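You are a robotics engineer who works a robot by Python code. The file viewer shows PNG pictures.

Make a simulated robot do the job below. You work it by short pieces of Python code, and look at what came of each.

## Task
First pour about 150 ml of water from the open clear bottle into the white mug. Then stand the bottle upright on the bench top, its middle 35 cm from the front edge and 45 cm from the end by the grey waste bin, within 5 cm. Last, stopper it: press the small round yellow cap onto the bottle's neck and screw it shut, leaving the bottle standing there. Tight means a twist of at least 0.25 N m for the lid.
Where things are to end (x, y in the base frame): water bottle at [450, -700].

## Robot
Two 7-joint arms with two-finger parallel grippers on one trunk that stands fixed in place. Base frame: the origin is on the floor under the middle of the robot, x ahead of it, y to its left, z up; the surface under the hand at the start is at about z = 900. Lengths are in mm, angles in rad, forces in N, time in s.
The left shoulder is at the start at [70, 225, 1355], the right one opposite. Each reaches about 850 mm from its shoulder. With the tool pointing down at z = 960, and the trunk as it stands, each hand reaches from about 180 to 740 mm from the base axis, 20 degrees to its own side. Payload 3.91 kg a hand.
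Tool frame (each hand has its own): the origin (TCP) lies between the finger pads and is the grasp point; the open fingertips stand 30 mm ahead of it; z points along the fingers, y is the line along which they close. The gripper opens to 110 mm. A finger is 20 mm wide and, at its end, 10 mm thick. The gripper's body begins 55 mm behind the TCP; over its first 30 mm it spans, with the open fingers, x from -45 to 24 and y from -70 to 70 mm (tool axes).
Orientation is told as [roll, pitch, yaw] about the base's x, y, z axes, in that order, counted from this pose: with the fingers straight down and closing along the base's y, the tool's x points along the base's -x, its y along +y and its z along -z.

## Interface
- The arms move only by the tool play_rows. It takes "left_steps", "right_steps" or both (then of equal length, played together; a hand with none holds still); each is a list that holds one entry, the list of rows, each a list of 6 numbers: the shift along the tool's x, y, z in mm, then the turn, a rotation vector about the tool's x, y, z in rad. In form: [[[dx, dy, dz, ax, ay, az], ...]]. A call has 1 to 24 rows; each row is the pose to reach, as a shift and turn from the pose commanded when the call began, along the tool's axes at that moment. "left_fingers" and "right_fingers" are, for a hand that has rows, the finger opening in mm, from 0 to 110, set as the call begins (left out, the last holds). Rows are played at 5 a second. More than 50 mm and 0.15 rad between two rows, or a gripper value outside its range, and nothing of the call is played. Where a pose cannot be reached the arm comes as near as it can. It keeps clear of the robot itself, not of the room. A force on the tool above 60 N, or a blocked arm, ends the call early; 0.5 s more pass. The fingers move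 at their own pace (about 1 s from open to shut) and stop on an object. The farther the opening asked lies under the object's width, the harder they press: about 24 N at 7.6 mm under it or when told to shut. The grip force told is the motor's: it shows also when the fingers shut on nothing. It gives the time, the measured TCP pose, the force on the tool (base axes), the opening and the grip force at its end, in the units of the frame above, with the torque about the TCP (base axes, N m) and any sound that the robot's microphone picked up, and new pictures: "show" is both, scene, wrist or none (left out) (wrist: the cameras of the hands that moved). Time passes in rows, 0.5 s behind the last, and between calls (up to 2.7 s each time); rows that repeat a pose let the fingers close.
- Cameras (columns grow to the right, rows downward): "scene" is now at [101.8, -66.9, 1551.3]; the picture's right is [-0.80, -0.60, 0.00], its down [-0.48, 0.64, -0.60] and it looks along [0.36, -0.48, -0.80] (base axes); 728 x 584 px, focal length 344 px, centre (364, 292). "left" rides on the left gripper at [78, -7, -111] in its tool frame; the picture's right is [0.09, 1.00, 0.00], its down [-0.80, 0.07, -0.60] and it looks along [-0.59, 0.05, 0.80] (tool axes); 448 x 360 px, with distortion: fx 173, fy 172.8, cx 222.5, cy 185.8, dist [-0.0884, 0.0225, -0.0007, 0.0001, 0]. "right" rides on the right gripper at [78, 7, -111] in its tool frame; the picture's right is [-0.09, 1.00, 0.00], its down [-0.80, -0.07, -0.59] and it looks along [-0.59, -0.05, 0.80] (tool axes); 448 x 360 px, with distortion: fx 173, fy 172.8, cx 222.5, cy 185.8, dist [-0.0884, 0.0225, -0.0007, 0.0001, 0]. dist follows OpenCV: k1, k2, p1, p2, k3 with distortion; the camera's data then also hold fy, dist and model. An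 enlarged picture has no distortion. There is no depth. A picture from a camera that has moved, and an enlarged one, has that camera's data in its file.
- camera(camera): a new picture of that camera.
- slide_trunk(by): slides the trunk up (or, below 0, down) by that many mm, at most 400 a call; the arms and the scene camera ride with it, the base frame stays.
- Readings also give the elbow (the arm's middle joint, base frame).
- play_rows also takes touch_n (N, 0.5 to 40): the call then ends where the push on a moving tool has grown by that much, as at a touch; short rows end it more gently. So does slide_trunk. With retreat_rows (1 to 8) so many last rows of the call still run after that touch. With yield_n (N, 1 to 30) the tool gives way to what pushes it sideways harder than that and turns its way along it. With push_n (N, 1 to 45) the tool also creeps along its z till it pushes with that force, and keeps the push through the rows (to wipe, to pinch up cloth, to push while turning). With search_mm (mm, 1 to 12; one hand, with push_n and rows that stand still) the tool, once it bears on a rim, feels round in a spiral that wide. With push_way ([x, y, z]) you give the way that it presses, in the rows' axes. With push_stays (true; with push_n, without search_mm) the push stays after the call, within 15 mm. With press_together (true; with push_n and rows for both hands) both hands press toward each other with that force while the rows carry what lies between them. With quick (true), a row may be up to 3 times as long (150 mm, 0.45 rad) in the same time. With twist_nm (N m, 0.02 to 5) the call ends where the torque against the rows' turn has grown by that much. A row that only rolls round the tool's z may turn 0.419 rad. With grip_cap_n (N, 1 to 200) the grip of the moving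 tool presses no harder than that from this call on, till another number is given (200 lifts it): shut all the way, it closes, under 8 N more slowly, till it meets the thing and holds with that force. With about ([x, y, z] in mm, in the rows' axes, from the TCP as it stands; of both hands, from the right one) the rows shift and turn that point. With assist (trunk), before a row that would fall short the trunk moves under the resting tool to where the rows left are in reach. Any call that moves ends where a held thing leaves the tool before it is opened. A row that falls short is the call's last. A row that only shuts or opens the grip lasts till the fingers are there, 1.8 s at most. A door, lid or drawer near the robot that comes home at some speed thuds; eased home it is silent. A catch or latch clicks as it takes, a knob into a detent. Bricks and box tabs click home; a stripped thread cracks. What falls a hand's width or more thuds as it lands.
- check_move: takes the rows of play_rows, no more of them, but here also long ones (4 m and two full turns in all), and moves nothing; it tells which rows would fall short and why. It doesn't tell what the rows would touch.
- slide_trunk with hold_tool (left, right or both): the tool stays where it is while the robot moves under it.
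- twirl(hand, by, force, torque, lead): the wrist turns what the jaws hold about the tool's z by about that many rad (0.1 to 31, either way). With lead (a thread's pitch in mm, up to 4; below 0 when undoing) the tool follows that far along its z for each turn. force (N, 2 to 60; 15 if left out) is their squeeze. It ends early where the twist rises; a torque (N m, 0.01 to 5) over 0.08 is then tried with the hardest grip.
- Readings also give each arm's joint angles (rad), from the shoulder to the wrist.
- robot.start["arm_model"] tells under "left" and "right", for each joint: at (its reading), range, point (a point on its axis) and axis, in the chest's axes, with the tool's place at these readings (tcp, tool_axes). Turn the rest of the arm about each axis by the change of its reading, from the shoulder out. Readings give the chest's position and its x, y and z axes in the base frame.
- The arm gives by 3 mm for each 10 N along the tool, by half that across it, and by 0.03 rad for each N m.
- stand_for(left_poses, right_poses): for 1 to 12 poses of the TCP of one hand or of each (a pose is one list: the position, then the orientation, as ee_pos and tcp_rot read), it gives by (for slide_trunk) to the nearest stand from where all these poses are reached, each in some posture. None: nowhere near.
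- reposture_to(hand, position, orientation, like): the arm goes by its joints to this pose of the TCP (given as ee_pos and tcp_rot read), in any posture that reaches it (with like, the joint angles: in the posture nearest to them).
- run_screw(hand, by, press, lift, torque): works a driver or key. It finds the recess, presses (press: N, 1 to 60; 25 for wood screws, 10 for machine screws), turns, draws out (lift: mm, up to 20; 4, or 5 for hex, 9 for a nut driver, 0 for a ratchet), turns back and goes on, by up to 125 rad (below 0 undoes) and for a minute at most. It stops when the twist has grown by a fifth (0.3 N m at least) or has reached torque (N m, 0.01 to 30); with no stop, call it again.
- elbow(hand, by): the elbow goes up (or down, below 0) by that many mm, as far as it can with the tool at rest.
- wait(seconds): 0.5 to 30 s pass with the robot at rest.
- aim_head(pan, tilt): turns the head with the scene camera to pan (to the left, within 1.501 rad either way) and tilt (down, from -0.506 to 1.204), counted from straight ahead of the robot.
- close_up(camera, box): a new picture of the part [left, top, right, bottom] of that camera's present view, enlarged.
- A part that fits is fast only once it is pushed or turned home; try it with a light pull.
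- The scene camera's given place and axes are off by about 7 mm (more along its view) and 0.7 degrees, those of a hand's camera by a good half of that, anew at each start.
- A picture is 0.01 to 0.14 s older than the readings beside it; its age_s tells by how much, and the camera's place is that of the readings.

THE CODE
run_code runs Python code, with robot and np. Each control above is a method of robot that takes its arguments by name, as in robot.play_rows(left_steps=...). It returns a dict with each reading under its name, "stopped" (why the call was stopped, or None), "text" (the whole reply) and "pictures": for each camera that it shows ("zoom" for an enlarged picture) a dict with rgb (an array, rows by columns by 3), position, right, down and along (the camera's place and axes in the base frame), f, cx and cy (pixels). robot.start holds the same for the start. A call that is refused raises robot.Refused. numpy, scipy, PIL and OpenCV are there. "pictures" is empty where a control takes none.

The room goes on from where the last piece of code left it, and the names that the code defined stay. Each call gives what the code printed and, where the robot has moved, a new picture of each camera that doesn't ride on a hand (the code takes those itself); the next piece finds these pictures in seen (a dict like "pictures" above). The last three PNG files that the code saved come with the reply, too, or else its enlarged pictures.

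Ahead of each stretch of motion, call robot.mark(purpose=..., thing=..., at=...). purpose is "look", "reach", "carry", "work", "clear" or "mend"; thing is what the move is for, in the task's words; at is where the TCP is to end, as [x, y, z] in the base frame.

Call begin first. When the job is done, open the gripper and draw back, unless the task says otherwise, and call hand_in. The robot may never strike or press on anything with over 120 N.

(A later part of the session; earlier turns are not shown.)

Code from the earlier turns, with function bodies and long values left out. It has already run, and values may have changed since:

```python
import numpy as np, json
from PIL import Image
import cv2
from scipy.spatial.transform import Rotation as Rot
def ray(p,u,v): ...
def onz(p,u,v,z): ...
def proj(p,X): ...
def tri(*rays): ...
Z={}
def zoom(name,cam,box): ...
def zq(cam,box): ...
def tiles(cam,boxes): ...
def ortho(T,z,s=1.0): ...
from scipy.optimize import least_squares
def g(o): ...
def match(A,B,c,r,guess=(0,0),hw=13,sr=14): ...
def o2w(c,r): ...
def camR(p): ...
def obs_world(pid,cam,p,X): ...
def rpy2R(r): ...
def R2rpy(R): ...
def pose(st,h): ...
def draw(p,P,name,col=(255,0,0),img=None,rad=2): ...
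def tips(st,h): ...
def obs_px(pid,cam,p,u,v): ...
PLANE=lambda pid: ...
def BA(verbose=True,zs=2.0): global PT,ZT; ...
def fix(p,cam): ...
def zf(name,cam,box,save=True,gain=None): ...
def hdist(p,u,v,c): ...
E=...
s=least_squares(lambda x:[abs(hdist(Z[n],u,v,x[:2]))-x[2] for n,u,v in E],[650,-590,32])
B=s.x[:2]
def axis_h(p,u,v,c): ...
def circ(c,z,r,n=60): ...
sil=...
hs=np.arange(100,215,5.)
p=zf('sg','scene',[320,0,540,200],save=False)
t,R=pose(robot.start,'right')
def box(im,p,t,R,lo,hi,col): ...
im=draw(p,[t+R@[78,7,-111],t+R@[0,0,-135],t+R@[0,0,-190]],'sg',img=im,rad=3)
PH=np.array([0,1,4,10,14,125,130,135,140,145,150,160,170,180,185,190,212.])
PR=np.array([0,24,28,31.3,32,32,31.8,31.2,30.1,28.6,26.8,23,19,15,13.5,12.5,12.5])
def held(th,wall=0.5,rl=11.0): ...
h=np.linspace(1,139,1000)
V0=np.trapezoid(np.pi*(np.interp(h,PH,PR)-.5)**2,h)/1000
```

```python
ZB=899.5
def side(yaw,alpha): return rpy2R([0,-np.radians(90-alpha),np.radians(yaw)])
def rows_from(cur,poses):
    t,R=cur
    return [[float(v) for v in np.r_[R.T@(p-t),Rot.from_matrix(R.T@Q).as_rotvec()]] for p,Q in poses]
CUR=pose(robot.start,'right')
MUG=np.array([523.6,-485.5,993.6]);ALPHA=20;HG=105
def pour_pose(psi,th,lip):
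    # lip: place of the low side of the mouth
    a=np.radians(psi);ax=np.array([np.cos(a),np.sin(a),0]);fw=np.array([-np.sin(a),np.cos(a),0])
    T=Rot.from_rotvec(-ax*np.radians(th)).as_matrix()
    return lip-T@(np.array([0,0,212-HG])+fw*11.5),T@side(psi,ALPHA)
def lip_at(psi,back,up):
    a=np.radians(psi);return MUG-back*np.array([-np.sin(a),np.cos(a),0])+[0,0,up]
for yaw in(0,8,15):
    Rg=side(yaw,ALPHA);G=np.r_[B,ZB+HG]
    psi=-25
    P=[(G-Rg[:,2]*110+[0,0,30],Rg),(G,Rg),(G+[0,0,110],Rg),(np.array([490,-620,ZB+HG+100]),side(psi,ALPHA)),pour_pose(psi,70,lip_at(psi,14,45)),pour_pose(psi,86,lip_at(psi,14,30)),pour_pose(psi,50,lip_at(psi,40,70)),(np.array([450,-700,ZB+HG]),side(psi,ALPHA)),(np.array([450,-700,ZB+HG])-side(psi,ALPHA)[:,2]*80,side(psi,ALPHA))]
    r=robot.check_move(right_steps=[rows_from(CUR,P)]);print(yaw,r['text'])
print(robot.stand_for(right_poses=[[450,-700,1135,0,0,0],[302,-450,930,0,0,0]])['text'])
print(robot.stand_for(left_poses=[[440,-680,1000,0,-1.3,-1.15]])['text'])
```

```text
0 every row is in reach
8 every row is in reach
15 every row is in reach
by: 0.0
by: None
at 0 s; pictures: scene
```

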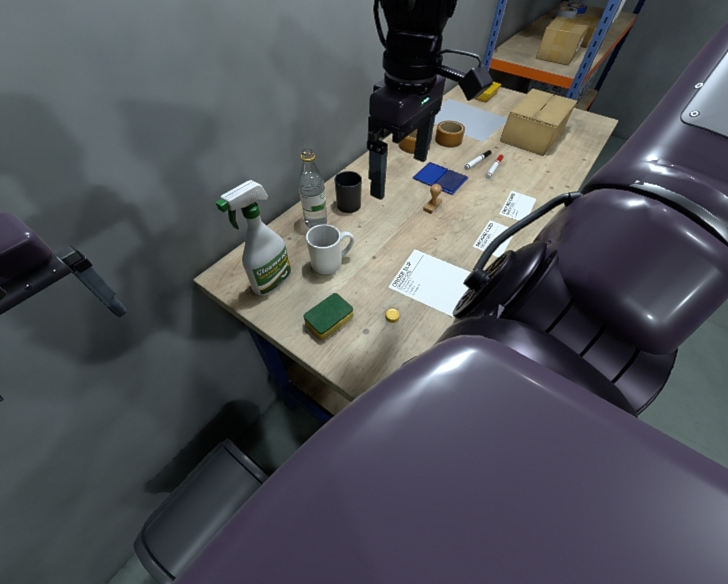

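```python
AM=robot.start['arm_model']['right'];CH=np.array(robot.start['chest position']);CA=np.array(robot.start['chest axes']).T
def FK(q):
    R=np.eye(3);t=np.zeros(3);pts=[];axs=[]
    for i in range(7):
        p=np.array(AM['point'][i]);a=np.array(AM['axis'][i])
        pts.append(CH+CA@(R@p+t));axs.append(CA@R@a)
        Ri=Rot.from_rotvec(a/np.linalg.norm(a)*(q[i]-AM['at'][i])).as_matrix();t=t+R@(p-Ri@p);R=R@Ri
    return CH+CA@(R@AM['tcp']+t),CA@R@np.array(AM['tool_axes']).T,np.array(pts),np.array(axs)
LIM=np.array(AM['range'])
def IK(q,p,Q):
    q=np.array(q,float)
    for _ in range(40):
        t,R,pts,axs=FK(q);e=np.r_[(p-t)/300,Rot.from_matrix(Q@R.T).as_rotvec()]
        if np.linalg.norm(e)<1e-4:break
        J=np.r_[np.cross(axs,t-pts).T/300,axs.T];m=np.minimum(q-LIM[:,0],LIM[:,1]-q);W=np.diag(np.clip(m/.4,.05,1))
        q=np.clip(q+W@J.T@np.linalg.solve(J@W@J.T+1e-4*np.eye(6),e),LIM[:,0],LIM[:,1])
    return q,np.linalg.norm(e)
from scipy.spatial import cKDTree
from scipy.spatial.transform import Slerp
def boxp(lo,hi,s=6): return np.array(np.meshgrid(*[np.linspace(a,b,max(2,int((b-a)/s)+1)) for a,b in zip(lo,hi)])).reshape(3,-1).T
def cyl(c,z0,z1,r,s=4): return np.concatenate([circ(c,z,r,int(6.3*r/s)+4) for z in np.linspace(z0,z1,int((z1-z0)/s)+2)])
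def handp(w):
    return np.concatenate([boxp((-23,-62,-105),(24,62,-55)),boxp((-45,-40,-108),(0,40,-62)),boxp((-12,w/2,-60),(12,w/2+15,30)),boxp((-12,-w/2-15,-60),(12,-w/2,30)),boxp((66,-12,-145),(108,26,-100)),boxp((30,-5,-130),(70,15,-115)),cyl((0,0),-160,-105,36,8),cyl((0,0),-230,-160,48,8)])
botp=np.concatenate([circ((0,0),h-HG,np.interp(h,PH,PR)+(4 if 190<h<202 else 0),30) for h in np.arange(1,213,3.)])@side(0,ALPHA)
hd=np.array([-31,-68.])/74.7
ENV={'mug':cKDTree(cyl(MUG,ZB,MUG[2],39)),'handle':cKDTree(np.array([[*(MUG[:2]+hd*a+np.array([-hd[1],hd[0]])*b),z] for a in range(39,78,3) for b in(-7,0,7) for z in range(915,990,4)])),
 'black':cKDTree(cyl((626,-704),ZB,ZB+90,37)),'spray':cKDTree(np.r_[cyl((600,-357),ZB,ZB+170,55),cyl((600,-345),ZB+170,ZB+275,55)]),'stamp':cKDTree(cyl((424,-850),ZB,ZB+80,35))}
BOT=cKDTree(np.concatenate([circ(B,ZB+h,np.interp(h,PH,PR),40) for h in np.arange(1,213,3.)]))
def clear(poses,w,withbot,env=None):
    out={};H=handp(w)
    for p,Q in poses:
        for nm,C in(('hand',H),('bot',botp)) if withbot else(('hand',H),):
            X=p+C@Q.T
            for k,T in (env or ENV).items(): out[nm+'-'+k]=min(out.get(nm+'-'+k,999),T.query(X,distance_upper_bound=150)[0].min())
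            out[nm+'-table']=min(out.get(nm+'-table',999),X[:,2].min()-ZB);out[nm+'-wall']=min(out.get(nm+'-wall',999),750-X[:,0].max())
    return {k:round(float(v)) for k,v in out.items() if v<70}
for yaw in(0,8,15):
    Rg=side(yaw,ALPHA);G=np.r_[B,ZB+HG];print(yaw,clear([(G-Rg[:,2]*d,Rg) for d in range(0,130,15)],100,False,{**ENV,'bottle':BOT}))
for psi in(-10,-25,-40):
    for th,up in((60,50),(70,35),(76,28),(85,22)):
        print(psi,th,up,clear([pour_pose(psi,th,lip_at(psi,14,up))],64,True))
Rg=side(10,ALPHA);psi=-25
P=[CUR,(G-Rg[:,2]*110+[0,0,30],Rg),(G,Rg),(G+[0,0,110],Rg),(np.array([490,-620,ZB+HG+100]),side(psi,ALPHA)),pour_pose(psi,70,lip_at(psi,14,35)),pour_pose(psi,86,lip_at(psi,14,22)),(np.array([450,-700,ZB+HG]),side(psi,ALPHA))]
q=np.array(robot.start['right_joint angles'])
for (p0,Q0),(p1,Q1) in zip(P,P[1:]):
    sl=Slerp([0,1],Rot.from_matrix([Q0,Q1]))
    for s in np.linspace(0,1,10): q,e=IK(q,p0+(p1-p0)*s,sl(s).as_matrix())
    print(q.round(2),round(e,3),FK(q)[2][3:6].round(0).tolist())
```

```text
0 {'hand-mug': 22, 'hand-handle': 4, 'hand-black': 18, 'hand-bottle': 15, 'hand-table': 38}
8 {'hand-mug': 27, 'hand-handle': 24, 'hand-black': 17, 'hand-bottle': 15, 'hand-table': 38, 'hand-wall': 61}
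15 {'hand-mug': 33, 'hand-handle': 39, 'hand-black': 15, 'hand-bottle': 15, 'hand-table': 38, 'hand-wall': 54}
-10 60 50 {'hand-mug': 18, 'hand-handle': 1, 'hand-table': 44, 'bot-mug': 20, 'bot-handle': 3, 'bot-table': 26}
-10 70 35 {'hand-mug': 23, 'hand-handle': 10, 'hand-table': 44, 'bot-mug': 18, 'bot-handle': 4, 'bot-black': 70, 'bot-table': 42}
-10 76 28 {'hand-mug': 26, 'hand-handle': 16, 'hand-table': 46, 'bot-mug': 17, 'bot-handle': 5, 'bot-black': 70, 'bot-table': 54}
-10 85 22 {'hand-mug': 31, 'hand-handle': 19, 'hand-table': 56, 'bot-mug': 17, 'bot-handle': 9}
-25 60 50 {'hand-mug': 18, 'hand-handle': 1, 'hand-table': 44, 'bot-mug': 20, 'bot-handle': 2, 'bot-table': 26}
-25 70 35 {'hand-mug': 23, 'hand-handle': 13, 'hand-table': 44, 'bot-mug': 18, 'bot-handle': 2, 'bot-table': 42}
-25 76 28 {'hand-mug': 26, 'hand-handle': 18, 'hand-table': 46, 'bot-mug': 17, 'bot-handle': 3, 'bot-table': 54}
-25 85 22 {'hand-mug': 31, 'hand-handle': 26, 'hand-table': 56, 'bot-mug': 17, 'bot-handle': 8}
-40 60 50 {'hand-mug': 18, 'hand-handle': 8, 'hand-table': 44, 'bot-mug': 20, 'bot-handle': 4, 'bot-table': 26}
-40 70 35 {'hand-mug': 23, 'hand-handle': 20, 'hand-table': 44, 'bot-mug': 18, 'bot-handle': 5, 'bot-table': 42}
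-40 76 28 {'hand-mug': 26, 'hand-handle': 26, 'hand-table': 46, 'bot-mug': 17, 'bot-handle': 6, 'bot-table': 54}
-40 85 22 {'hand-mug': 31, 'hand-handle': 33, 'hand-table': 56, 'bot-mug': 17, 'bot-handle': 10}
[ 1.06  1.53 -1.78  1.27  0.39  0.41  1.62] 0.0 [[97.0, -524.0, 1336.0], [301.0, -618.0, 1159.0], [370.0, -636.0, 1137.0]]
[ 0.96  1.04 -1.73  0.67  0.46  0.47  1.75] 0.0 [[207.0, -474.0, 1256.0], [402.0, -596.0, 1087.0], [472.0, -618.0, 1070.0]]
[ 1.31  1.31 -1.81  1.07  0.16  0.4   1.61] 0.0 [[161.0, -510.0, 1326.0], [402.0, -600.0, 1202.0], [472.0, -618.0, 1180.0]]
[ 1.25  1.78 -1.88  1.77  0.27 -0.39  1.66] 0.0 [[27.0, -523.0, 1363.0], [258.0, -543.0, 1196.0], [328.0, -545.0, 1170.0]]
[ 0.99  1.28 -2.15  1.5   1.07 -0.98  0.34] 0.0 [[150.0, -508.0, 1290.0], [265.0, -479.0, 1030.0], [338.0, -462.0, 1025.0]]
[ 1.01  1.23 -2.22  1.45  1.25 -1.03 -0.02] 0.0 [[161.0, -503.0, 1284.0], [265.0, -479.0, 1019.0], [338.0, -461.0, 1024.0]]
[ 1.01  1.55 -2.06  1.32  0.62 -0.22  1.88] 0.0 [[85.0, -525.0, 1335.0], [221.0, -611.0, 1099.0], [288.0, -625.0, 1070.0]]
at 0 s; pictures: none, as the robot has not moved
```

```python
from math import comb
p=fix(Z['s_mug'],'scene');n=np.array([-hd[1],hd[0],0])
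for uv in[(445,238),(475,230),(505,248),(518,280),(500,325),(455,372)]:
    o,d=ray(p,*uv);X=o+d*((MUG-o)@n)/(d@n);print('handle',round((X-MUG)[:2]@hd,1),round(X[2],1))
print('rim r',[np.linalg.norm(onz(p,*uv,MUG[2])[:2]-MUG[:2]).round(1) for uv in[(200,255),(439,245),(320,168),(320,333),(212,255),(427,245)]])
def ease(n,k=0.3):
    t=np.linspace(0,1,1001);v=np.minimum(1,np.minimum(t,1-t)/k+0.05);s=np.r_[0,np.cumsum(v[1:]+v[:-1])];return np.interp(np.arange(1,n+1)/n,t,s/s[-1])
def bez(ctrl,n,cur=None,k=0.3):
    cur=cur or CUR;V=np.array(rows_from(cur,[cur]+ctrl));m=len(V)-1
    u=np.linspace(0,1,400);C=sum(comb(m,i)*(u**i*(1-u)**(m-i))[:,None]*V[i] for i in range(m+1))
    L=np.r_[0,np.cumsum(np.linalg.norm(np.diff(C,axis=0)*[1,1,1,300,300,300],axis=1))]
    out=[]
    for s in ease(n,k):
        c=np.array([np.interp(s*L[-1],L,C[:,j]) for j in range(6)]);out.append((cur[0]+cur[1]@c[:3],cur[1]@Rot.from_rotvec(c[3:]).as_matrix()))
    return out
def steps(P,cur=None):
    P=[cur or CUR]+P
    return max(np.linalg.norm(a[0]-b[0]) for a,b in zip(P,P[1:])),max(Rot.from_matrix(a[1].T@b[1]).magnitude() for a,b in zip(P,P[1:]))
ST=robot.start
def brief(r):
    print('t',r['t'],'stop',r['stopped'],'| pos',r['right_ee_pos'],'rot',r['right_tcp_rot'],'F',r['right_wrist_force'],'T',r['right_torque'],'open',r['right_opening'],'grip',r['right_grasp_force'],'q',r['right_joint angles'],'chest',r['chest position'])
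def play(P,resync=False,**kw):
    global CUR,ST
    r=robot.play_rows(right_steps=[rows_from(CUR,P)],**kw);ST=r
    CUR=pose(r,'right') if (r['stopped'] or resync) else P[-1]
    brief(r);m=pose(r,'right');print('err',(m[0]-P[-1][0]).round(1),np.degrees(Rot.from_matrix(m[1]@P[-1][1].T).as_rotvec()).round(2))
    return r
def chk(P): print(robot.check_move(right_steps=[rows_from(CUR,P)])['text'])
YG=12;Rg=side(YG,ALPHA);G=np.r_[B,ZB+HG];zg=Rg[:,2]
PRE=G-zg*85
P1=bez([(np.array([400,-580,1170.]),side(YG*.6,45)),(G-zg*180+[0,0,10],Rg),(PRE,Rg)],16)
print(steps(P1),clear(P1,110,False,{**ENV,'bottle':BOT}));chk(P1)
```

```text
handle 46.2 976.7
handle 57.9 975.2
handle 69.5 961.5
handle 74.4 943.5
handle 66.5 924.3
handle 47.3 909.0
rim r [np.float64(40.3), np.float64(39.9), np.float64(39.0), np.float64(40.9), np.float64(36.3), np.float64(35.9)]
(np.float64(36.08819825076762), 0.1241636012550135) {'hand-mug': 33, 'hand-handle': 43, 'hand-black': 23, 'hand-bottle': 41, 'hand-table': 67}
every row is in reach
at 0 s; pictures: scene
```

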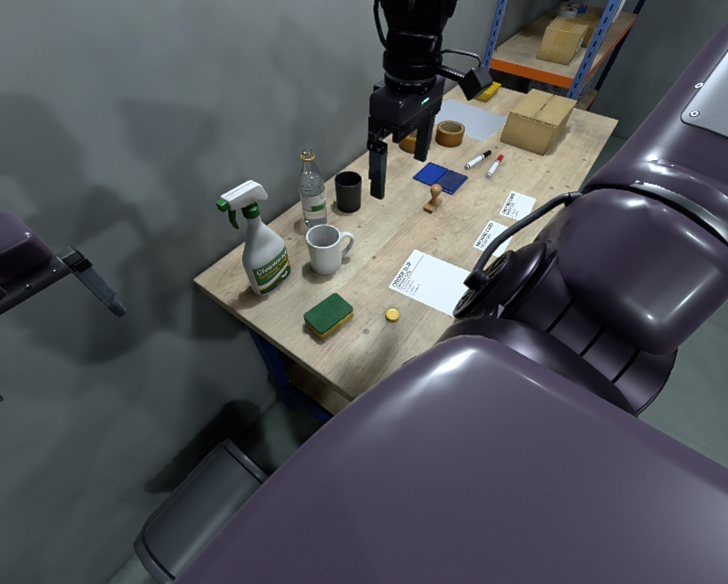

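```python
ENV['handle']=cKDTree(np.array([[*(MUG[:2]+hd*a+np.array([-hd[1],hd[0]])*b),z] for a in range(39,82,3) for b in(-7,0,7) for z in np.arange(905,984 if a<62 else 984-(a-62)**2/12,2.)]))
robot.mark(purpose='reach',thing='water bottle',at=[float(v) for v in G])
r=play(P1,right_fingers=98,show='wrist')
W1=r['pictures']['right'];Image.fromarray(W1['rgb']).save('w.png')
print(r['text'])
```

```text
t 4.2 stop None | pos [567.0, -604.2, 1035.2] rot [-0.006, -1.219, 0.215] F [-0.3, -0.5, -0.5] T [0.0, -0.03, -0.01] open 97.7 grip 0.2 q [0.895, 1.393, -1.663, 1.098, 0.454, 0.457, 1.639] chest [4.4, -3.4, 1354.1]
err [-2.5 -0.9  1.6] [-0.15  0.13 -0.  ]
t: 4.2
left_ee_pos: [444.5, -18.2, 1263.0]
left_tcp_rot: [0.0, 0.001, 0.001]
left_wrist_force: [0.5, 0.3, 0.4]
left_torque: [0.0, -0.03, 0.02]
left_opening: 109.9
left_grasp_force: 0.1
left_joint angles: [2.621, 0.012, -2.272, 1.724, -0.719, 0.942, -2.962]
left_elbow: [231.9, 211.3, 1607.4]
right_ee_pos: [567.0, -604.2, 1035.2]
right_tcp_rot: [-0.006, -1.219, 0.215]
right_wrist_force: [-0.3, -0.5, -0.5]
right_torque: [0.0, -0.03, -0.01]
right_opening: 97.7
right_grasp_force: 0.2
right_joint angles: [0.895, 1.393, -1.663, 1.098, 0.454, 0.457, 1.639]
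right_elbow: [128.2, -516.9, 1308.1]
right joints allow a turn about the tool's z of: [1.396, -4.887]
trunk travel left (down, up): [-850.0, 90.0]
chest position: [4.4, -3.4, 1354.1]
chest axes: [[1.0, 0.0, -0.0034], [0.0, 1.0, 0.0027], [0.0034, -0.0027, 1.0]]
head pan, tilt: [-0.932, 0.922]
at 4 s; pictures: scene, w.png
```

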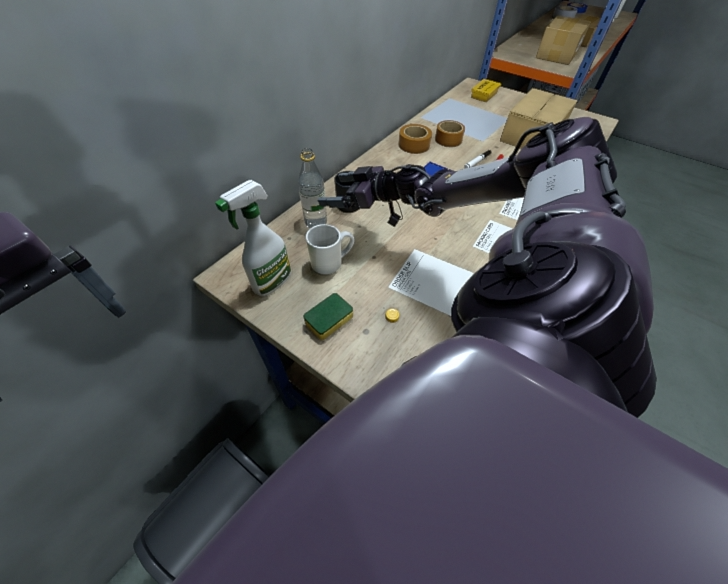

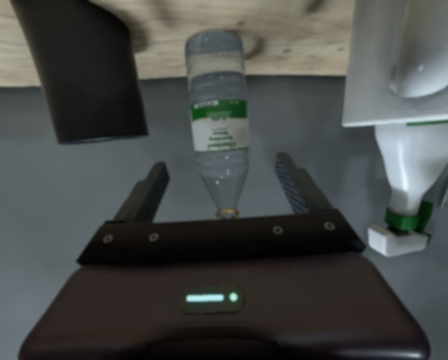

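```python
p=zf('wb','right',[120,20,340,230])
P=np.concatenate([circ(B,ZB+h,np.interp(h,PH,PR),24) for h in(0.5,14,60,105,139,170,200)])
draw(p,np.r_[P,tips(ST,'right')],'wb2',rad=1)
p=zf('wb3','right',[0,0,448,200],save=False)
draw(p,np.r_[circ(MUG,MUG[2],40),circ((626,-704),ZB+88,36)],'wb3',rad=1)
```

```text
at 4 s; pictures: wb.png, wb2.png, wb3.png
```

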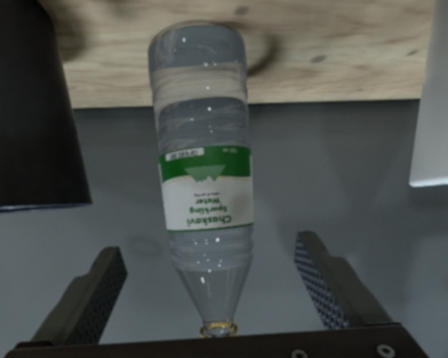

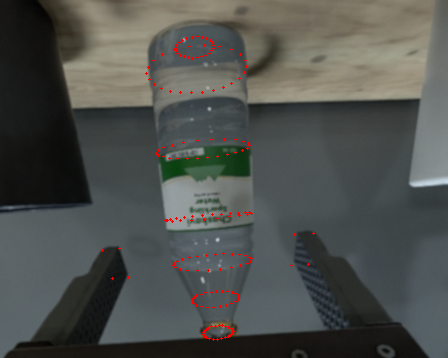

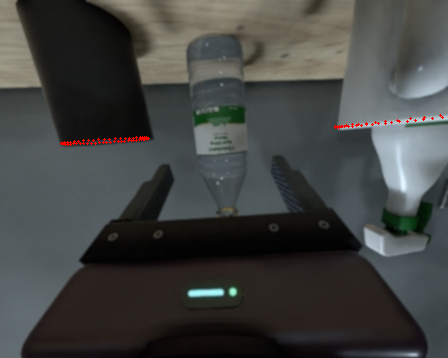

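```python
CUR=pose(ST,'right');B=B+np.array([-0.2,0.7]);G=np.r_[B,ZB+HG]
P=bez([(G,Rg)],7)
r=play(P)
r=play([CUR]*2,right_fingers=0,grip_cap_n=18,show='wrist');Image.fromarray(r['pictures']['right']['rgb']).save('w.png')
zf('sg','scene',[270,135,410,247])
```

```text
t 6.7 stop None | pos [648.7, -584.4, 1004.4] rot [0.008, -1.226, 0.2] F [0.5, -0.1, 0.4] T [0.03, -0.03, 0.0] open 97.7 grip 0.1 q [0.906, 1.072, -1.587, 0.721, 0.377, 0.524, 1.635] chest [4.9, -3.2, 1354.1]
err [ 1.3  1.5 -0.1] [ 0.2  -0.21 -0.11]
t 8.5 stop None | pos [646.7, -585.4, 1005.2] rot [0.0, -1.228, 0.208] F [0.8, -1.3, 2.2] T [-0.09, -0.05, 0.0] open 62.0 grip 15.8 q [0.904, 1.068, -1.583, 0.716, 0.377, 0.525, 1.634] chest [4.7, -3.3, 1354.2]
err [-0.7  0.5  0.7] [ 0.07 -0.35 -0.08]
at 9 s; pictures: scene, w.png, sg.png
```

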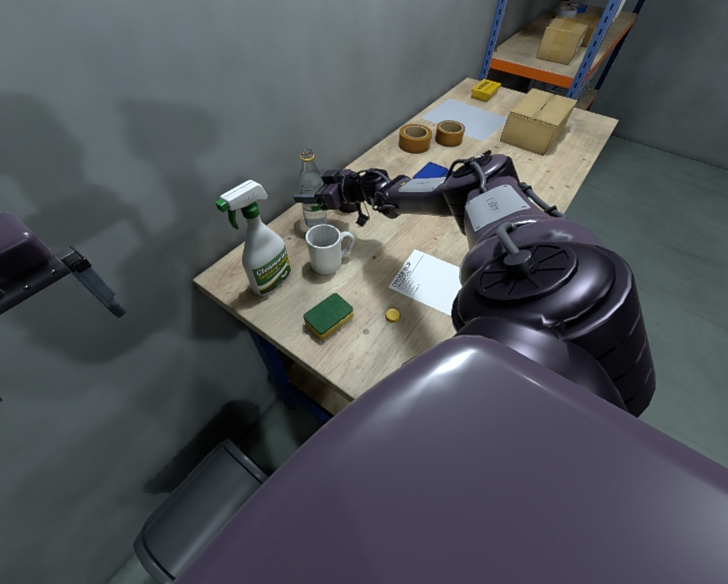

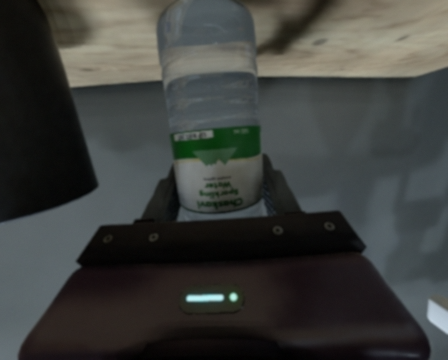

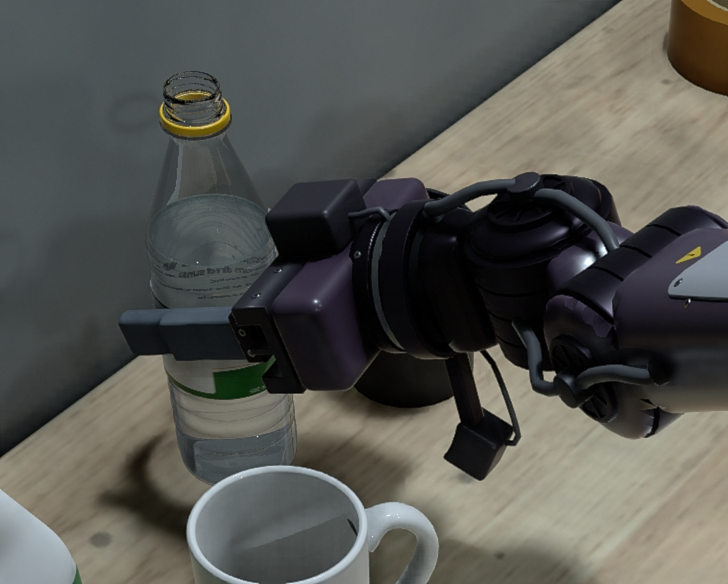

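```python
GP=pose(ST,'right');WG=fix(zq('right',[130,0,310,230]),'right')
AXT=GP[1].T@np.array([0,0,1.]);TOPT=GP[1].T@(np.r_[B,ZB+212]-GP[0]);BASET=GP[1].T@(np.r_[B,ZB]-GP[0]);print(AXT,TOPT,BASET)
PSI=-28
PP=pour_pose(PSI,66,lip_at(PSI,18,50))
c1=(G+[0,0,130],Rg);c2=(np.array([540,-650,ZB+HG+125]),side(-10,ALPHA));
c3=pour_pose(PSI,35,lip_at(PSI,85,150))
P2=bez([c1,c2,c3,PP],24)
print(steps(P2),clear(P2[1:],64,True));chk(P2)
for i in range(0,24,2): print(i,P2[i][0].round(),round(np.degrees(np.arccos((P2[i][1]@AXT)[2]))),clear(P2[i:i+1],64,True))
for th,up in((66,50),(76,36),(84,28)): print(th,clear([pour_pose(PSI,th,lip_at(PSI,17,up))],64,True))
```

```text
[-0.942  0.    -0.336] [-100.301   -0.678  -35.21 ] [99.365 -0.678 36.048]
(np.float64(22.480129713779576), 0.09709873103487021) {'hand-mug': 25, 'hand-handle': 14, 'hand-black': 27, 'hand-table': 50, 'hand-wall': 62, 'bot-mug': 29, 'bot-handle': 19, 'bot-black': 31, 'bot-table': 13}
every row is in reach
0 [ 647. -586. 1008.] 0 {'hand-mug': 32, 'hand-handle': 29, 'hand-black': 21, 'hand-table': 42, 'hand-wall': 61, 'bot-black': 51, 'bot-table': 5}
2 [ 646. -587. 1029.] 0 {'hand-mug': 46, 'hand-handle': 31, 'hand-black': 39, 'hand-table': 62, 'hand-wall': 63, 'bot-black': 50, 'bot-table': 25}
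4 [ 636. -592. 1063.] 1 {'hand-mug': 66, 'hand-handle': 41, 'hand-black': 68, 'bot-black': 43, 'bot-table': 60}
6 [ 606. -604. 1094.] 3 {'hand-handle': 67, 'bot-black': 31}
8 [ 569. -616. 1102.] 8 {'bot-black': 35}
10 [ 535. -621. 1095.] 16 {'bot-handle': 69, 'bot-black': 50}
12 [ 508. -621. 1082.] 25 {}
14 [ 486. -618. 1065.] 35 {'hand-mug': 69, 'hand-handle': 61, 'bot-table': 67}
16 [ 472. -611. 1047.] 45 {'hand-mug': 51, 'hand-handle': 48, 'bot-handle': 63, 'bot-table': 56}
18 [ 466. -602. 1029.] 55 {'hand-mug': 37, 'hand-handle': 30, 'bot-mug': 55, 'bot-handle': 45, 'bot-table': 49}
20 [ 466. -596. 1018.] 62 {'hand-mug': 33, 'hand-handle': 19, 'hand-table': 62, 'bot-mug': 40, 'bot-handle': 29, 'bot-table': 46}
22 [ 467. -592. 1012.] 65 {'hand-mug': 26, 'hand-handle': 15, 'hand-table': 54, 'bot-mug': 30, 'bot-handle': 21, 'bot-table': 44}
66 {'hand-mug': 24, 'hand-handle': 13, 'hand-table': 53, 'bot-mug': 28, 'bot-handle': 19, 'bot-table': 44}
76 {'hand-mug': 29, 'hand-handle': 23, 'hand-table': 54, 'bot-mug': 25, 'bot-handle': 20, 'bot-table': 62}
84 {'hand-mug': 33, 'hand-handle': 30, 'hand-table': 60, 'bot-mug': 21, 'bot-handle': 21}
at 9 s; pictures: scene, 058_zoom.png
```

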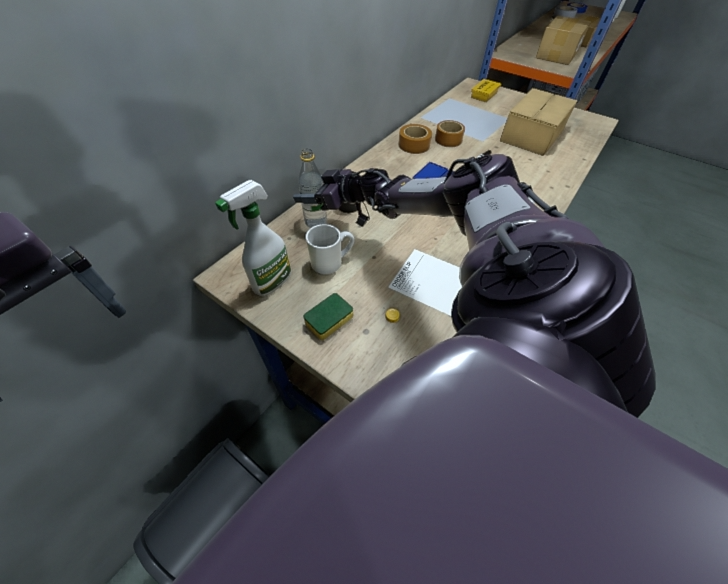

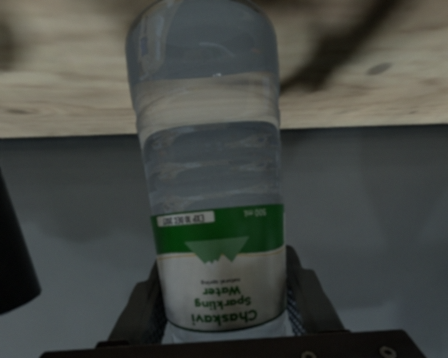

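```python
PP=pour_pose(PSI,62,lip_at(PSI,18,58))
P2=bez([c1,c2,pour_pose(PSI,33,lip_at(PSI,75,150)),PP],24)
print(steps(P2),clear(P2[1:],64,True))
robot.mark(purpose='carry',thing='water bottle',at=[float(v) for v in PP[0]])
r=play(P2)
w=robot.wait(seconds=2);ST=w;brief(w);print(w['text'])
zf('sp','scene',[280,180,420,292]);zf('lp','left',[0,70,130,174]);zf('wp','right',[130,0,310,230])
```

```text
(np.float64(21.95912996916163), 0.09306919492669061) {'hand-mug': 25, 'hand-handle': 11, 'hand-black': 27, 'hand-table': 49, 'hand-wall': 62, 'bot-mug': 30, 'bot-handle': 20, 'bot-black': 32, 'bot-table': 13}
t 11.1 stop stopped in row 11 (right hand): the held thing left the tool; the commanded pose is now the measured one | pos [568.4, -612.4, 1098.3] rot [-0.379, -1.168, 0.275] F [-0.3, -0.3, 0.7] T [-0.01, -0.05, 0.03] open 27.3 grip 0.1 q [1.098, 1.588, -1.662, 1.473, 0.19, -0.01, 1.48] chest [4.9, -4.2, 1355.9]
err [100.1 -22.8  86.8] [ 52.23 -13.74  20.92]
t 13.2 stop None | pos [567.9, -612.0, 1099.6] rot [-0.369, -1.165, 0.266] F [0.2, 0.1, 0.5] T [0.01, 0.01, 0.0] open 0.0 grip 1.8 q [1.1, 1.592, -1.656, 1.478, 0.18, -0.01, 1.482] chest [4.1, -3.4, 1354.9]
t: 13.2
left_ee_pos: [442.8, -17.3, 1263.5]
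left_tcp_rot: [0.0, 0.001, 0.001]
left_wrist_force: [-0.7, -0.3, 0.5]
left_mean force: [0.08, 0.1, -0.07]
left_torque: [0.02, -0.01, -0.04]
left_opening: 109.9
left_grasp_force: 0.1
left_joint angles: [2.618, 0.012, -2.272, 1.724, -0.719, 0.939, -2.962]
left_elbow: [230.3, 211.7, 1609.1]
right_ee_pos: [567.9, -612.0, 1099.6]
right_tcp_rot: [-0.369, -1.165, 0.266]
right_wrist_force: [0.2, 0.1, 0.5]
right_mean force: [-0.21, 0.04, -0.1]
right_torque: [0.01, 0.01, 0.0]
right_opening: 0.0
right_grasp_force: 1.8
right_joint angles: [1.1, 1.592, -1.656, 1.478, 0.18, -0.01, 1.482]
right_elbow: [82.7, -522.5, 1348.9]
trunk travel left (down, up): [-851.0, 89.0]
chest position: [4.1, -3.4, 1354.9]
chest axes: [[1.0, 0.0, -0.0033], [0.0, 1.0, 0.0027], [0.0033, -0.0027, 1.0]]
head pan, tilt: [-0.932, 0.922]
at 13 s; pictures: scene, sp.png, lp.png, wp.png
```

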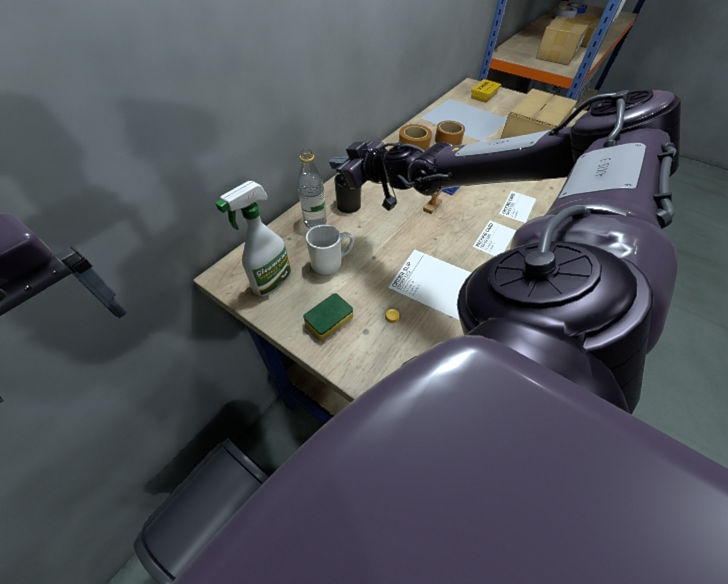

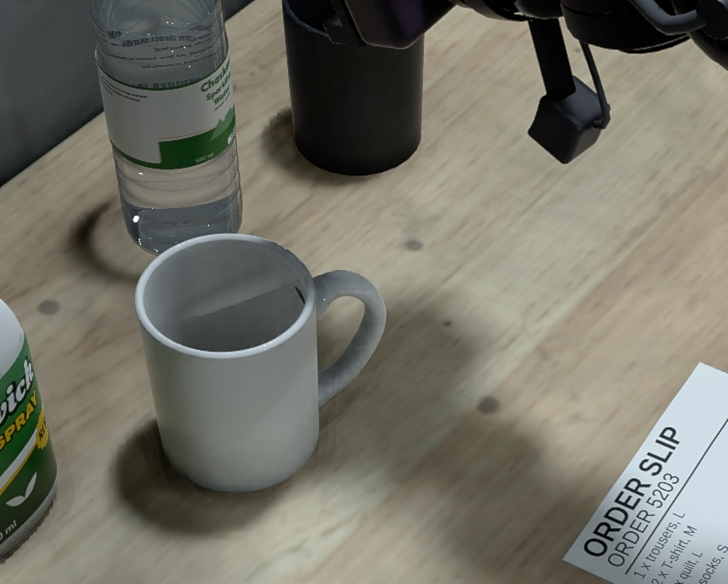

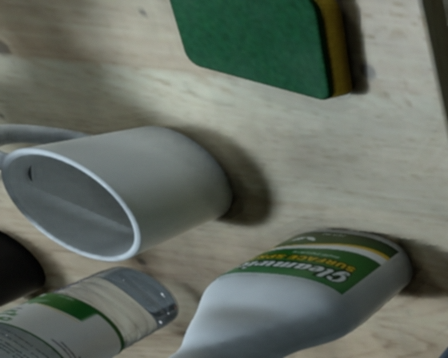

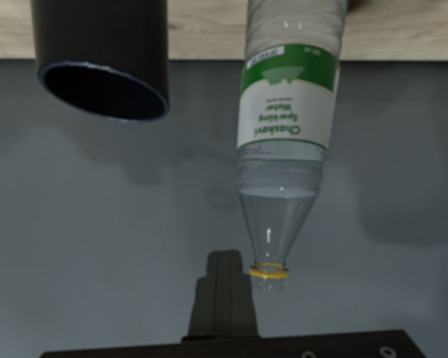

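```python
print(r['text'])
old1,old2=Z['sb1'],Z['sb2']
n1=zf('sb1n','scene',[275,143,345,199],gain=.7);n2=zf('sb2n','scene',[280,180,350,236],gain=.7)
for a in(old1,n1): print(a['position'],a['along'])
P=np.concatenate([circ(B,ZB+h,np.interp(h,PH,PR),24) for h in(139,212)])
draw(n1,P,'ov',rad=1)
```

```text
t: 11.1
left_ee_pos: [445.1, -19.8, 1262.1]
left_tcp_rot: [0.002, 0.003, 0.001]
left_wrist_force: [0.1, 0.2, 0.4]
left_torque: [0.0, 0.01, 0.0]
left_opening: 109.9
left_grasp_force: 0.1
left_joint angles: [2.618, 0.01, -2.272, 1.723, -0.719, 0.939, -2.962]
left_elbow: [230.3, 211.7, 1609.1]
right_ee_pos: [568.4, -612.4, 1098.3]
right_tcp_rot: [-0.379, -1.168, 0.275]
right_wrist_force: [-0.3, -0.3, 0.7]
right_torque: [-0.01, -0.05, 0.03]
right_opening: 27.3
right_grasp_force: 0.1
right_joint angles: [1.098, 1.588, -1.662, 1.473, 0.19, -0.01, 1.48]
right_elbow: [81.3, -524.1, 1346.3]
right joints allow a turn about the tool's z of: [1.396, -4.363]
trunk travel left (down, up): [-851.0, 89.0]
chest position: [4.9, -4.2, 1355.9]
chest axes: [[1.0, 0.0, -0.0041], [0.0, 1.0, 0.0029], [0.0041, -0.0029, 1.0]]
head pan, tilt: [-0.932, 0.922]
stopped in row 11 (right hand): the held thing left the tool; the commanded pose is now the measured one
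[ 104.211  -64.762 1547.735] [ 0.354 -0.494 -0.794]
[ 104.71   -65.76  1548.436] [ 0.354 -0.494 -0.794]
at 13 s; pictures: sb1n.png, sb2n.png, ov.png
```

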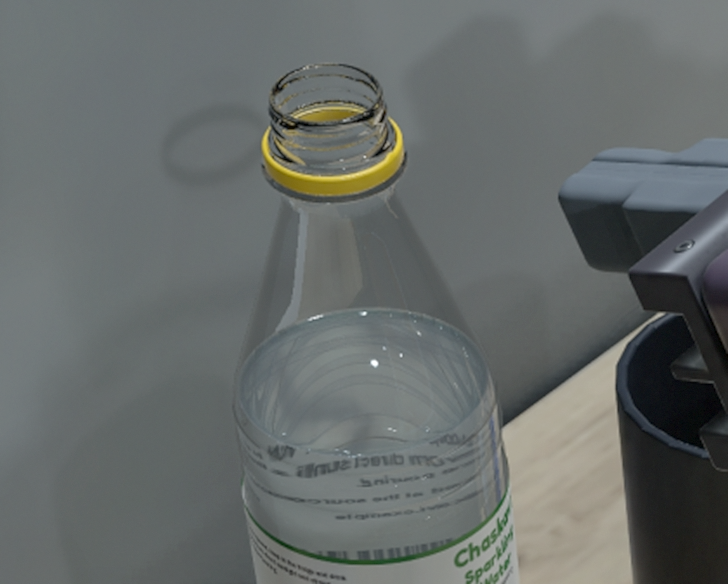

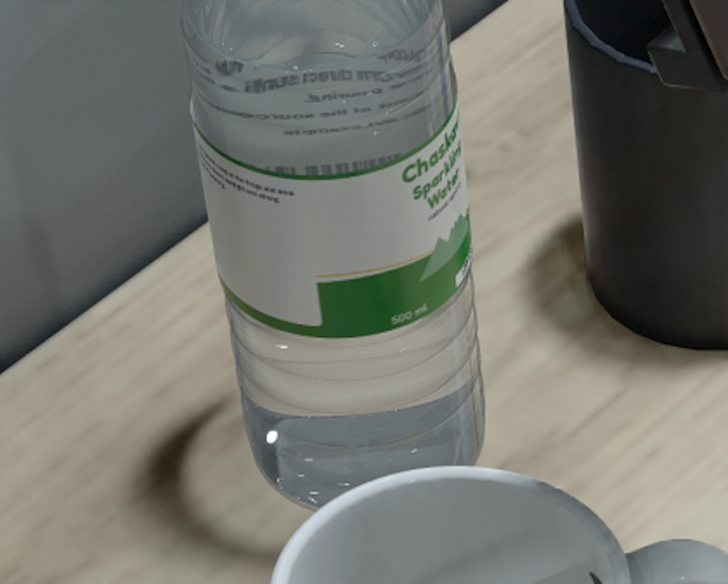

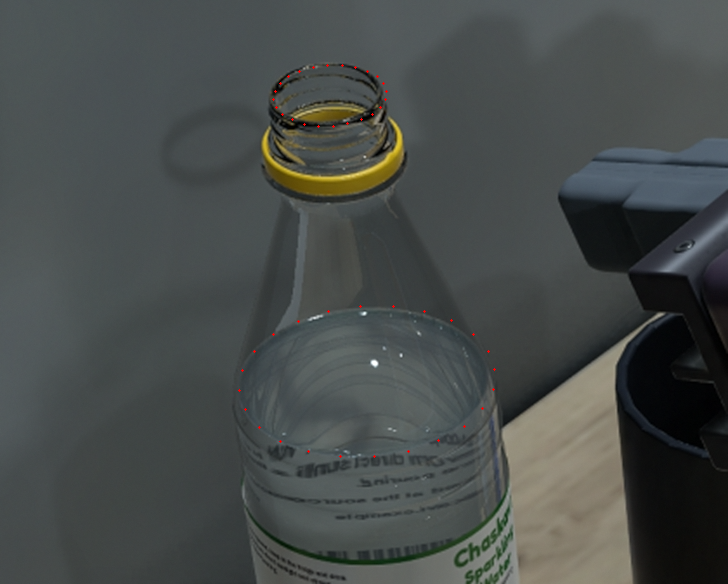

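```python
p=Z['wp'];E2=[('wp',239,120),('wp',243,75),('wp',334,120),('wp',340,70),('sb2n',194,135),('sb2n',205,210),('sb2n',218,275),('sb2n',457,105),('sb2n',465,180),('sb2n',472,260)]
s=least_squares(lambda x:[abs(hdist(Z[n],u,v,x[:2]))-x[2] for n,u,v in E2],[648,-586,32]);print(s.x,s.fun);B=s.x[:2]
HG=100;G=np.r_[B,ZB+HG]
botp=np.concatenate([circ((0,0),h-HG,np.interp(h,PH,PR)+(4 if 190<h<202 else 0),30) for h in np.arange(1,213,3.)])@side(0,ALPHA)
BOT=cKDTree(np.concatenate([circ(B,ZB+h,np.interp(h,PH,PR),40) for h in np.arange(1,213,3.)]))
CUR=pose(ST,'right')
P=bez([(G-zg*105+[0,0,12],Rg),(G-zg*90,Rg),(G,Rg)],18)
print(steps(P),clear(P[8:],98,False,{**ENV,'bottle':BOT}),clear(P[:8],0,False,{**ENV,'bottle':BOT}),clear(P[:8],98,False,{**ENV,'bottle':BOT}))
print([round(float((G-p_)@zg)) for p_,_ in P]);chk(P)
```

```text
[ 648.388 -585.011   32.48 ] [ 0.484 -0.348  0.504 -0.392 -0.128  0.267 -0.239 -0.093  0.075 -0.129]
(np.float64(15.019689923350734), 0.042414898714492166) {'hand-mug': 27, 'hand-handle': 28, 'hand-black': 16, 'hand-bottle': 14, 'hand-table': 33, 'hand-wall': 57} {'hand-mug': 65, 'hand-handle': 68, 'hand-bottle': 28} {'hand-mug': 53, 'hand-handle': 68, 'hand-black': 48, 'hand-bottle': 35}
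[113, 113, 113, 112, 111, 109, 106, 101, 93, 82, 68, 54, 39, 25, 15, 7, 2, 0]
every row is in reach
at 13 s; pictures: scene
```

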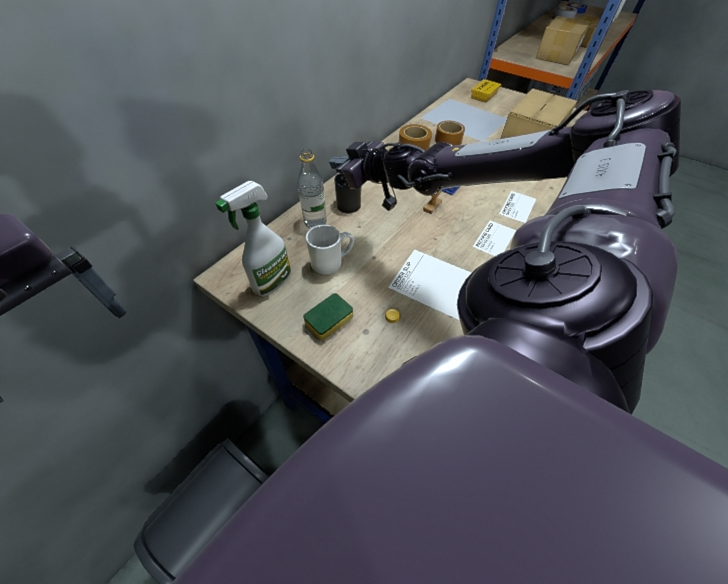

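```python
robot.mark(purpose='mend',thing='water bottle',at=[float(v) for v in G])
r=play(P,right_fingers=98,grip_cap_n=200)
if not r['stopped']:
    r=play([CUR]*2,right_fingers=0);print(r.get('right_mean force'))
    GP=pose(ST,'right');WG=fix(zq('right',[130,0,310,230]),'right');Image.fromarray(WG['rgb']).save('wg.png')
    P=bez([(G+[0,0,12],Rg)],4)
    r=play(P+[P[-1]]*4);print(r.get('right_mean force'))
    zf('wg2','right',[130,0,310,230]);zf('sg','scene',[270,135,410,247])
```

```text
t 17.1 stop None | pos [649.9, -585.2, 998.3] rot [0.003, -1.223, 0.208] F [-0.7, -0.6, -0.5] T [0.04, 0.0, -0.01] open 98.4 grip 0.1 q [0.909, 1.033, -1.632, 0.653, 0.426, 0.539, 1.682] chest [4.2, -4.0, 1355.1]
err [ 1.5 -0.2 -1.2] [ 0.07 -0.06  0.08]
t 19.4 stop None | pos [648.1, -585.5, 998.6] rot [-0.001, -1.226, 0.214] F [0.3, 2.2, 0.2] T [0.06, 0.02, 0.01] open 61.2 grip 24.0 q [0.906, 1.033, -1.627, 0.653, 0.428, 0.541, 1.679] chest [4.2, -3.6, 1355.1]
err [-0.3 -0.5 -0.9] [ 0.03 -0.24  0.21]
[-0.05, 0.72, 0.5]
t 21.1 stop None | pos [648.7, -586.4, 1011.0] rot [-0.003, -1.225, 0.216] F [0.2, 0.0, -4.3] T [-0.05, 0.0, 0.02] open 61.2 grip 23.7 q [0.939, 1.077, -1.642, 0.721, 0.403, 0.52, 1.667] chest [6.5, -3.4, 1355.5]
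err [ 0.3 -1.4 -0.5] [-0.02 -0.2   0.21]
[0.1, 0.08, -4.4]
at 21 s; pictures: scene, wg.png, wg2.png, sg.png
```

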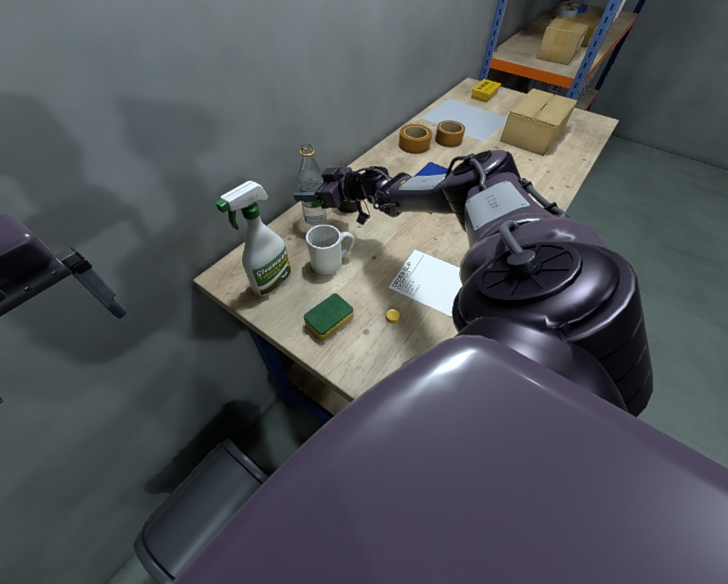

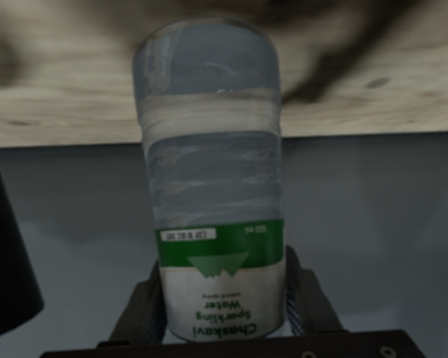

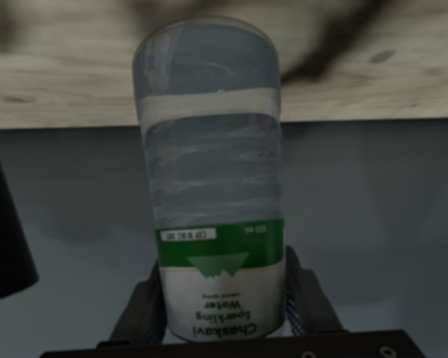

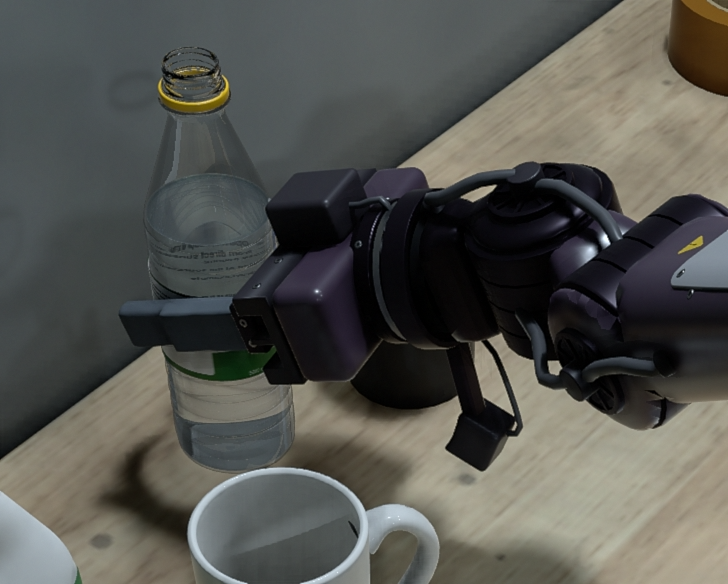

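```python
w=robot.wait(seconds=3);ST=w;brief(w);print(w['right_mean force'],w['left_mean force'])
def slip(ref=None,name='wg3'):
    p=zf(name,'right',[130,0,310,230]);ref=ref or WG
    A=cv2.cvtColor(ref['rgb'],cv2.COLOR_RGB2GRAY).astype(np.float32);Bq=cv2.cvtColor(p['rgb'],cv2.COLOR_RGB2GRAY).astype(np.float32)
    print('label shift px',[np.round(np.array(match(A,Bq,c,r_,hw=22,sr=25) or (0,0,0))-[c,r_,0],2) for c,r_ in((195,245),(245,255),(222,310))])
slip()
```

```text
t 24.1 stop None | pos [648.8, -586.5, 1010.9] rot [-0.003, -1.225, 0.216] F [0.0, 0.3, -3.8] T [0.0, -0.01, -0.04] open 61.2 grip 24.6 q [0.939, 1.077, -1.642, 0.721, 0.403, 0.52, 1.667] chest [6.6, -3.5, 1355.5]
[-0.06, 0.04, -4.36] [-0.16, 0.09, -0.14]
label shift px [array([ 0.01, -0.02,  1.  ]), array([-0.19,  0.03,  0.98]), array([-0.02, -0.01,  1.  ])]
at 24 s; pictures: scene, wg3.png
```

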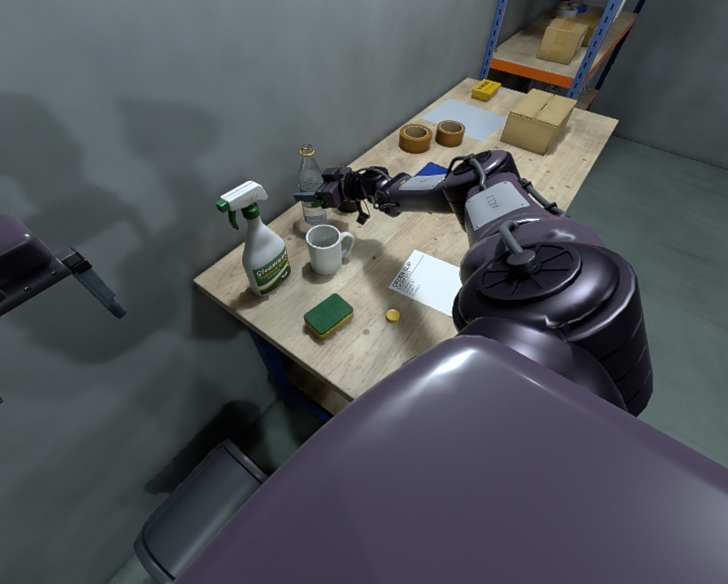

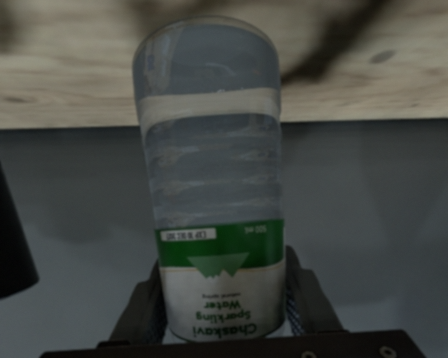

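```python
AXT=GP[1].T@np.array([0,0,1.]);TOPT=GP[1].T@(np.r_[B,ZB+212]-GP[0]);BASET=GP[1].T@(np.r_[B,ZB]-GP[0]);print(AXT,TOPT,BASET)
def tilt(R): return np.degrees(np.arccos((R@AXT)[2]))
PP=pour_pose(PSI,64,lip_at(PSI,18,56))
c1=(np.array([590,-603,ZB+HG+35]),side(8,ALPHA));c2=(np.array([500,-665,ZB+HG+35]),side(-10,ALPHA));c3=pour_pose(PSI,35,lip_at(PSI,85,125))
P2=bez([c1,c2,c3,PP],24,k=.35)
print(steps(P2),clear(P2,64,True));chk(P2)
for i in range(0,24,2): print(i,P2[i][0].round(),round(tilt(P2[i][1])),clear(P2[i:i+1],64,True))
```

```text
[-0.941 -0.    -0.338] [-106.385    0.379  -37.798] [93.137  0.45  33.859]
(np.float64(19.52654387416122), 0.09869055330943326) {'hand-mug': 28, 'hand-handle': 16, 'hand-black': 21, 'hand-table': 46, 'hand-wall': 63, 'bot-mug': 31, 'bot-handle': 21, 'bot-black': 32, 'bot-table': 14}
every row is in reach
0 [ 646. -586. 1013.] 0 {'hand-mug': 34, 'hand-handle': 28, 'hand-black': 25, 'hand-table': 46, 'hand-wall': 63, 'bot-black': 51, 'bot-table': 14}
2 [ 631. -591. 1017.] 0 {'hand-mug': 34, 'hand-handle': 27, 'hand-black': 33, 'hand-table': 51, 'bot-black': 44, 'bot-table': 19}
4 [ 606. -602. 1023.] 1 {'hand-mug': 36, 'hand-handle': 38, 'hand-black': 26, 'hand-table': 57, 'bot-black': 35, 'bot-table': 25}
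6 [ 573. -615. 1028.] 3 {'hand-mug': 43, 'hand-handle': 41, 'hand-black': 23, 'hand-table': 62, 'bot-mug': 69, 'bot-handle': 63, 'bot-black': 32, 'bot-table': 29}
8 [ 537. -626. 1031.] 8 {'hand-mug': 54, 'hand-handle': 44, 'hand-black': 45, 'hand-table': 65, 'bot-handle': 51, 'bot-black': 45, 'bot-table': 30}
10 [ 508. -631. 1031.] 16 {'hand-mug': 62, 'hand-handle': 47, 'hand-table': 65, 'bot-handle': 55, 'bot-black': 67, 'bot-table': 30}
12 [ 487. -629. 1030.] 25 {'hand-mug': 63, 'hand-handle': 46, 'hand-table': 63, 'bot-handle': 60, 'bot-table': 30}
14 [ 472. -623. 1026.] 35 {'hand-mug': 54, 'hand-handle': 43, 'hand-table': 61, 'bot-handle': 59, 'bot-table': 32}
16 [ 465. -614. 1022.] 46 {'hand-mug': 44, 'hand-handle': 35, 'hand-table': 59, 'bot-mug': 63, 'bot-handle': 49, 'bot-table': 36}
18 [ 463. -605. 1017.] 54 {'hand-mug': 39, 'hand-handle': 26, 'hand-table': 59, 'bot-mug': 50, 'bot-handle': 37, 'bot-table': 39}
20 [ 464. -599. 1014.] 60 {'hand-mug': 34, 'hand-handle': 20, 'hand-table': 58, 'bot-mug': 39, 'bot-handle': 28, 'bot-table': 42}
22 [ 465. -595. 1011.] 63 {'hand-mug': 29, 'hand-handle': 17, 'hand-table': 55, 'bot-mug': 32, 'bot-handle': 22, 'bot-table': 44}
at 24 s; pictures: scene
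```

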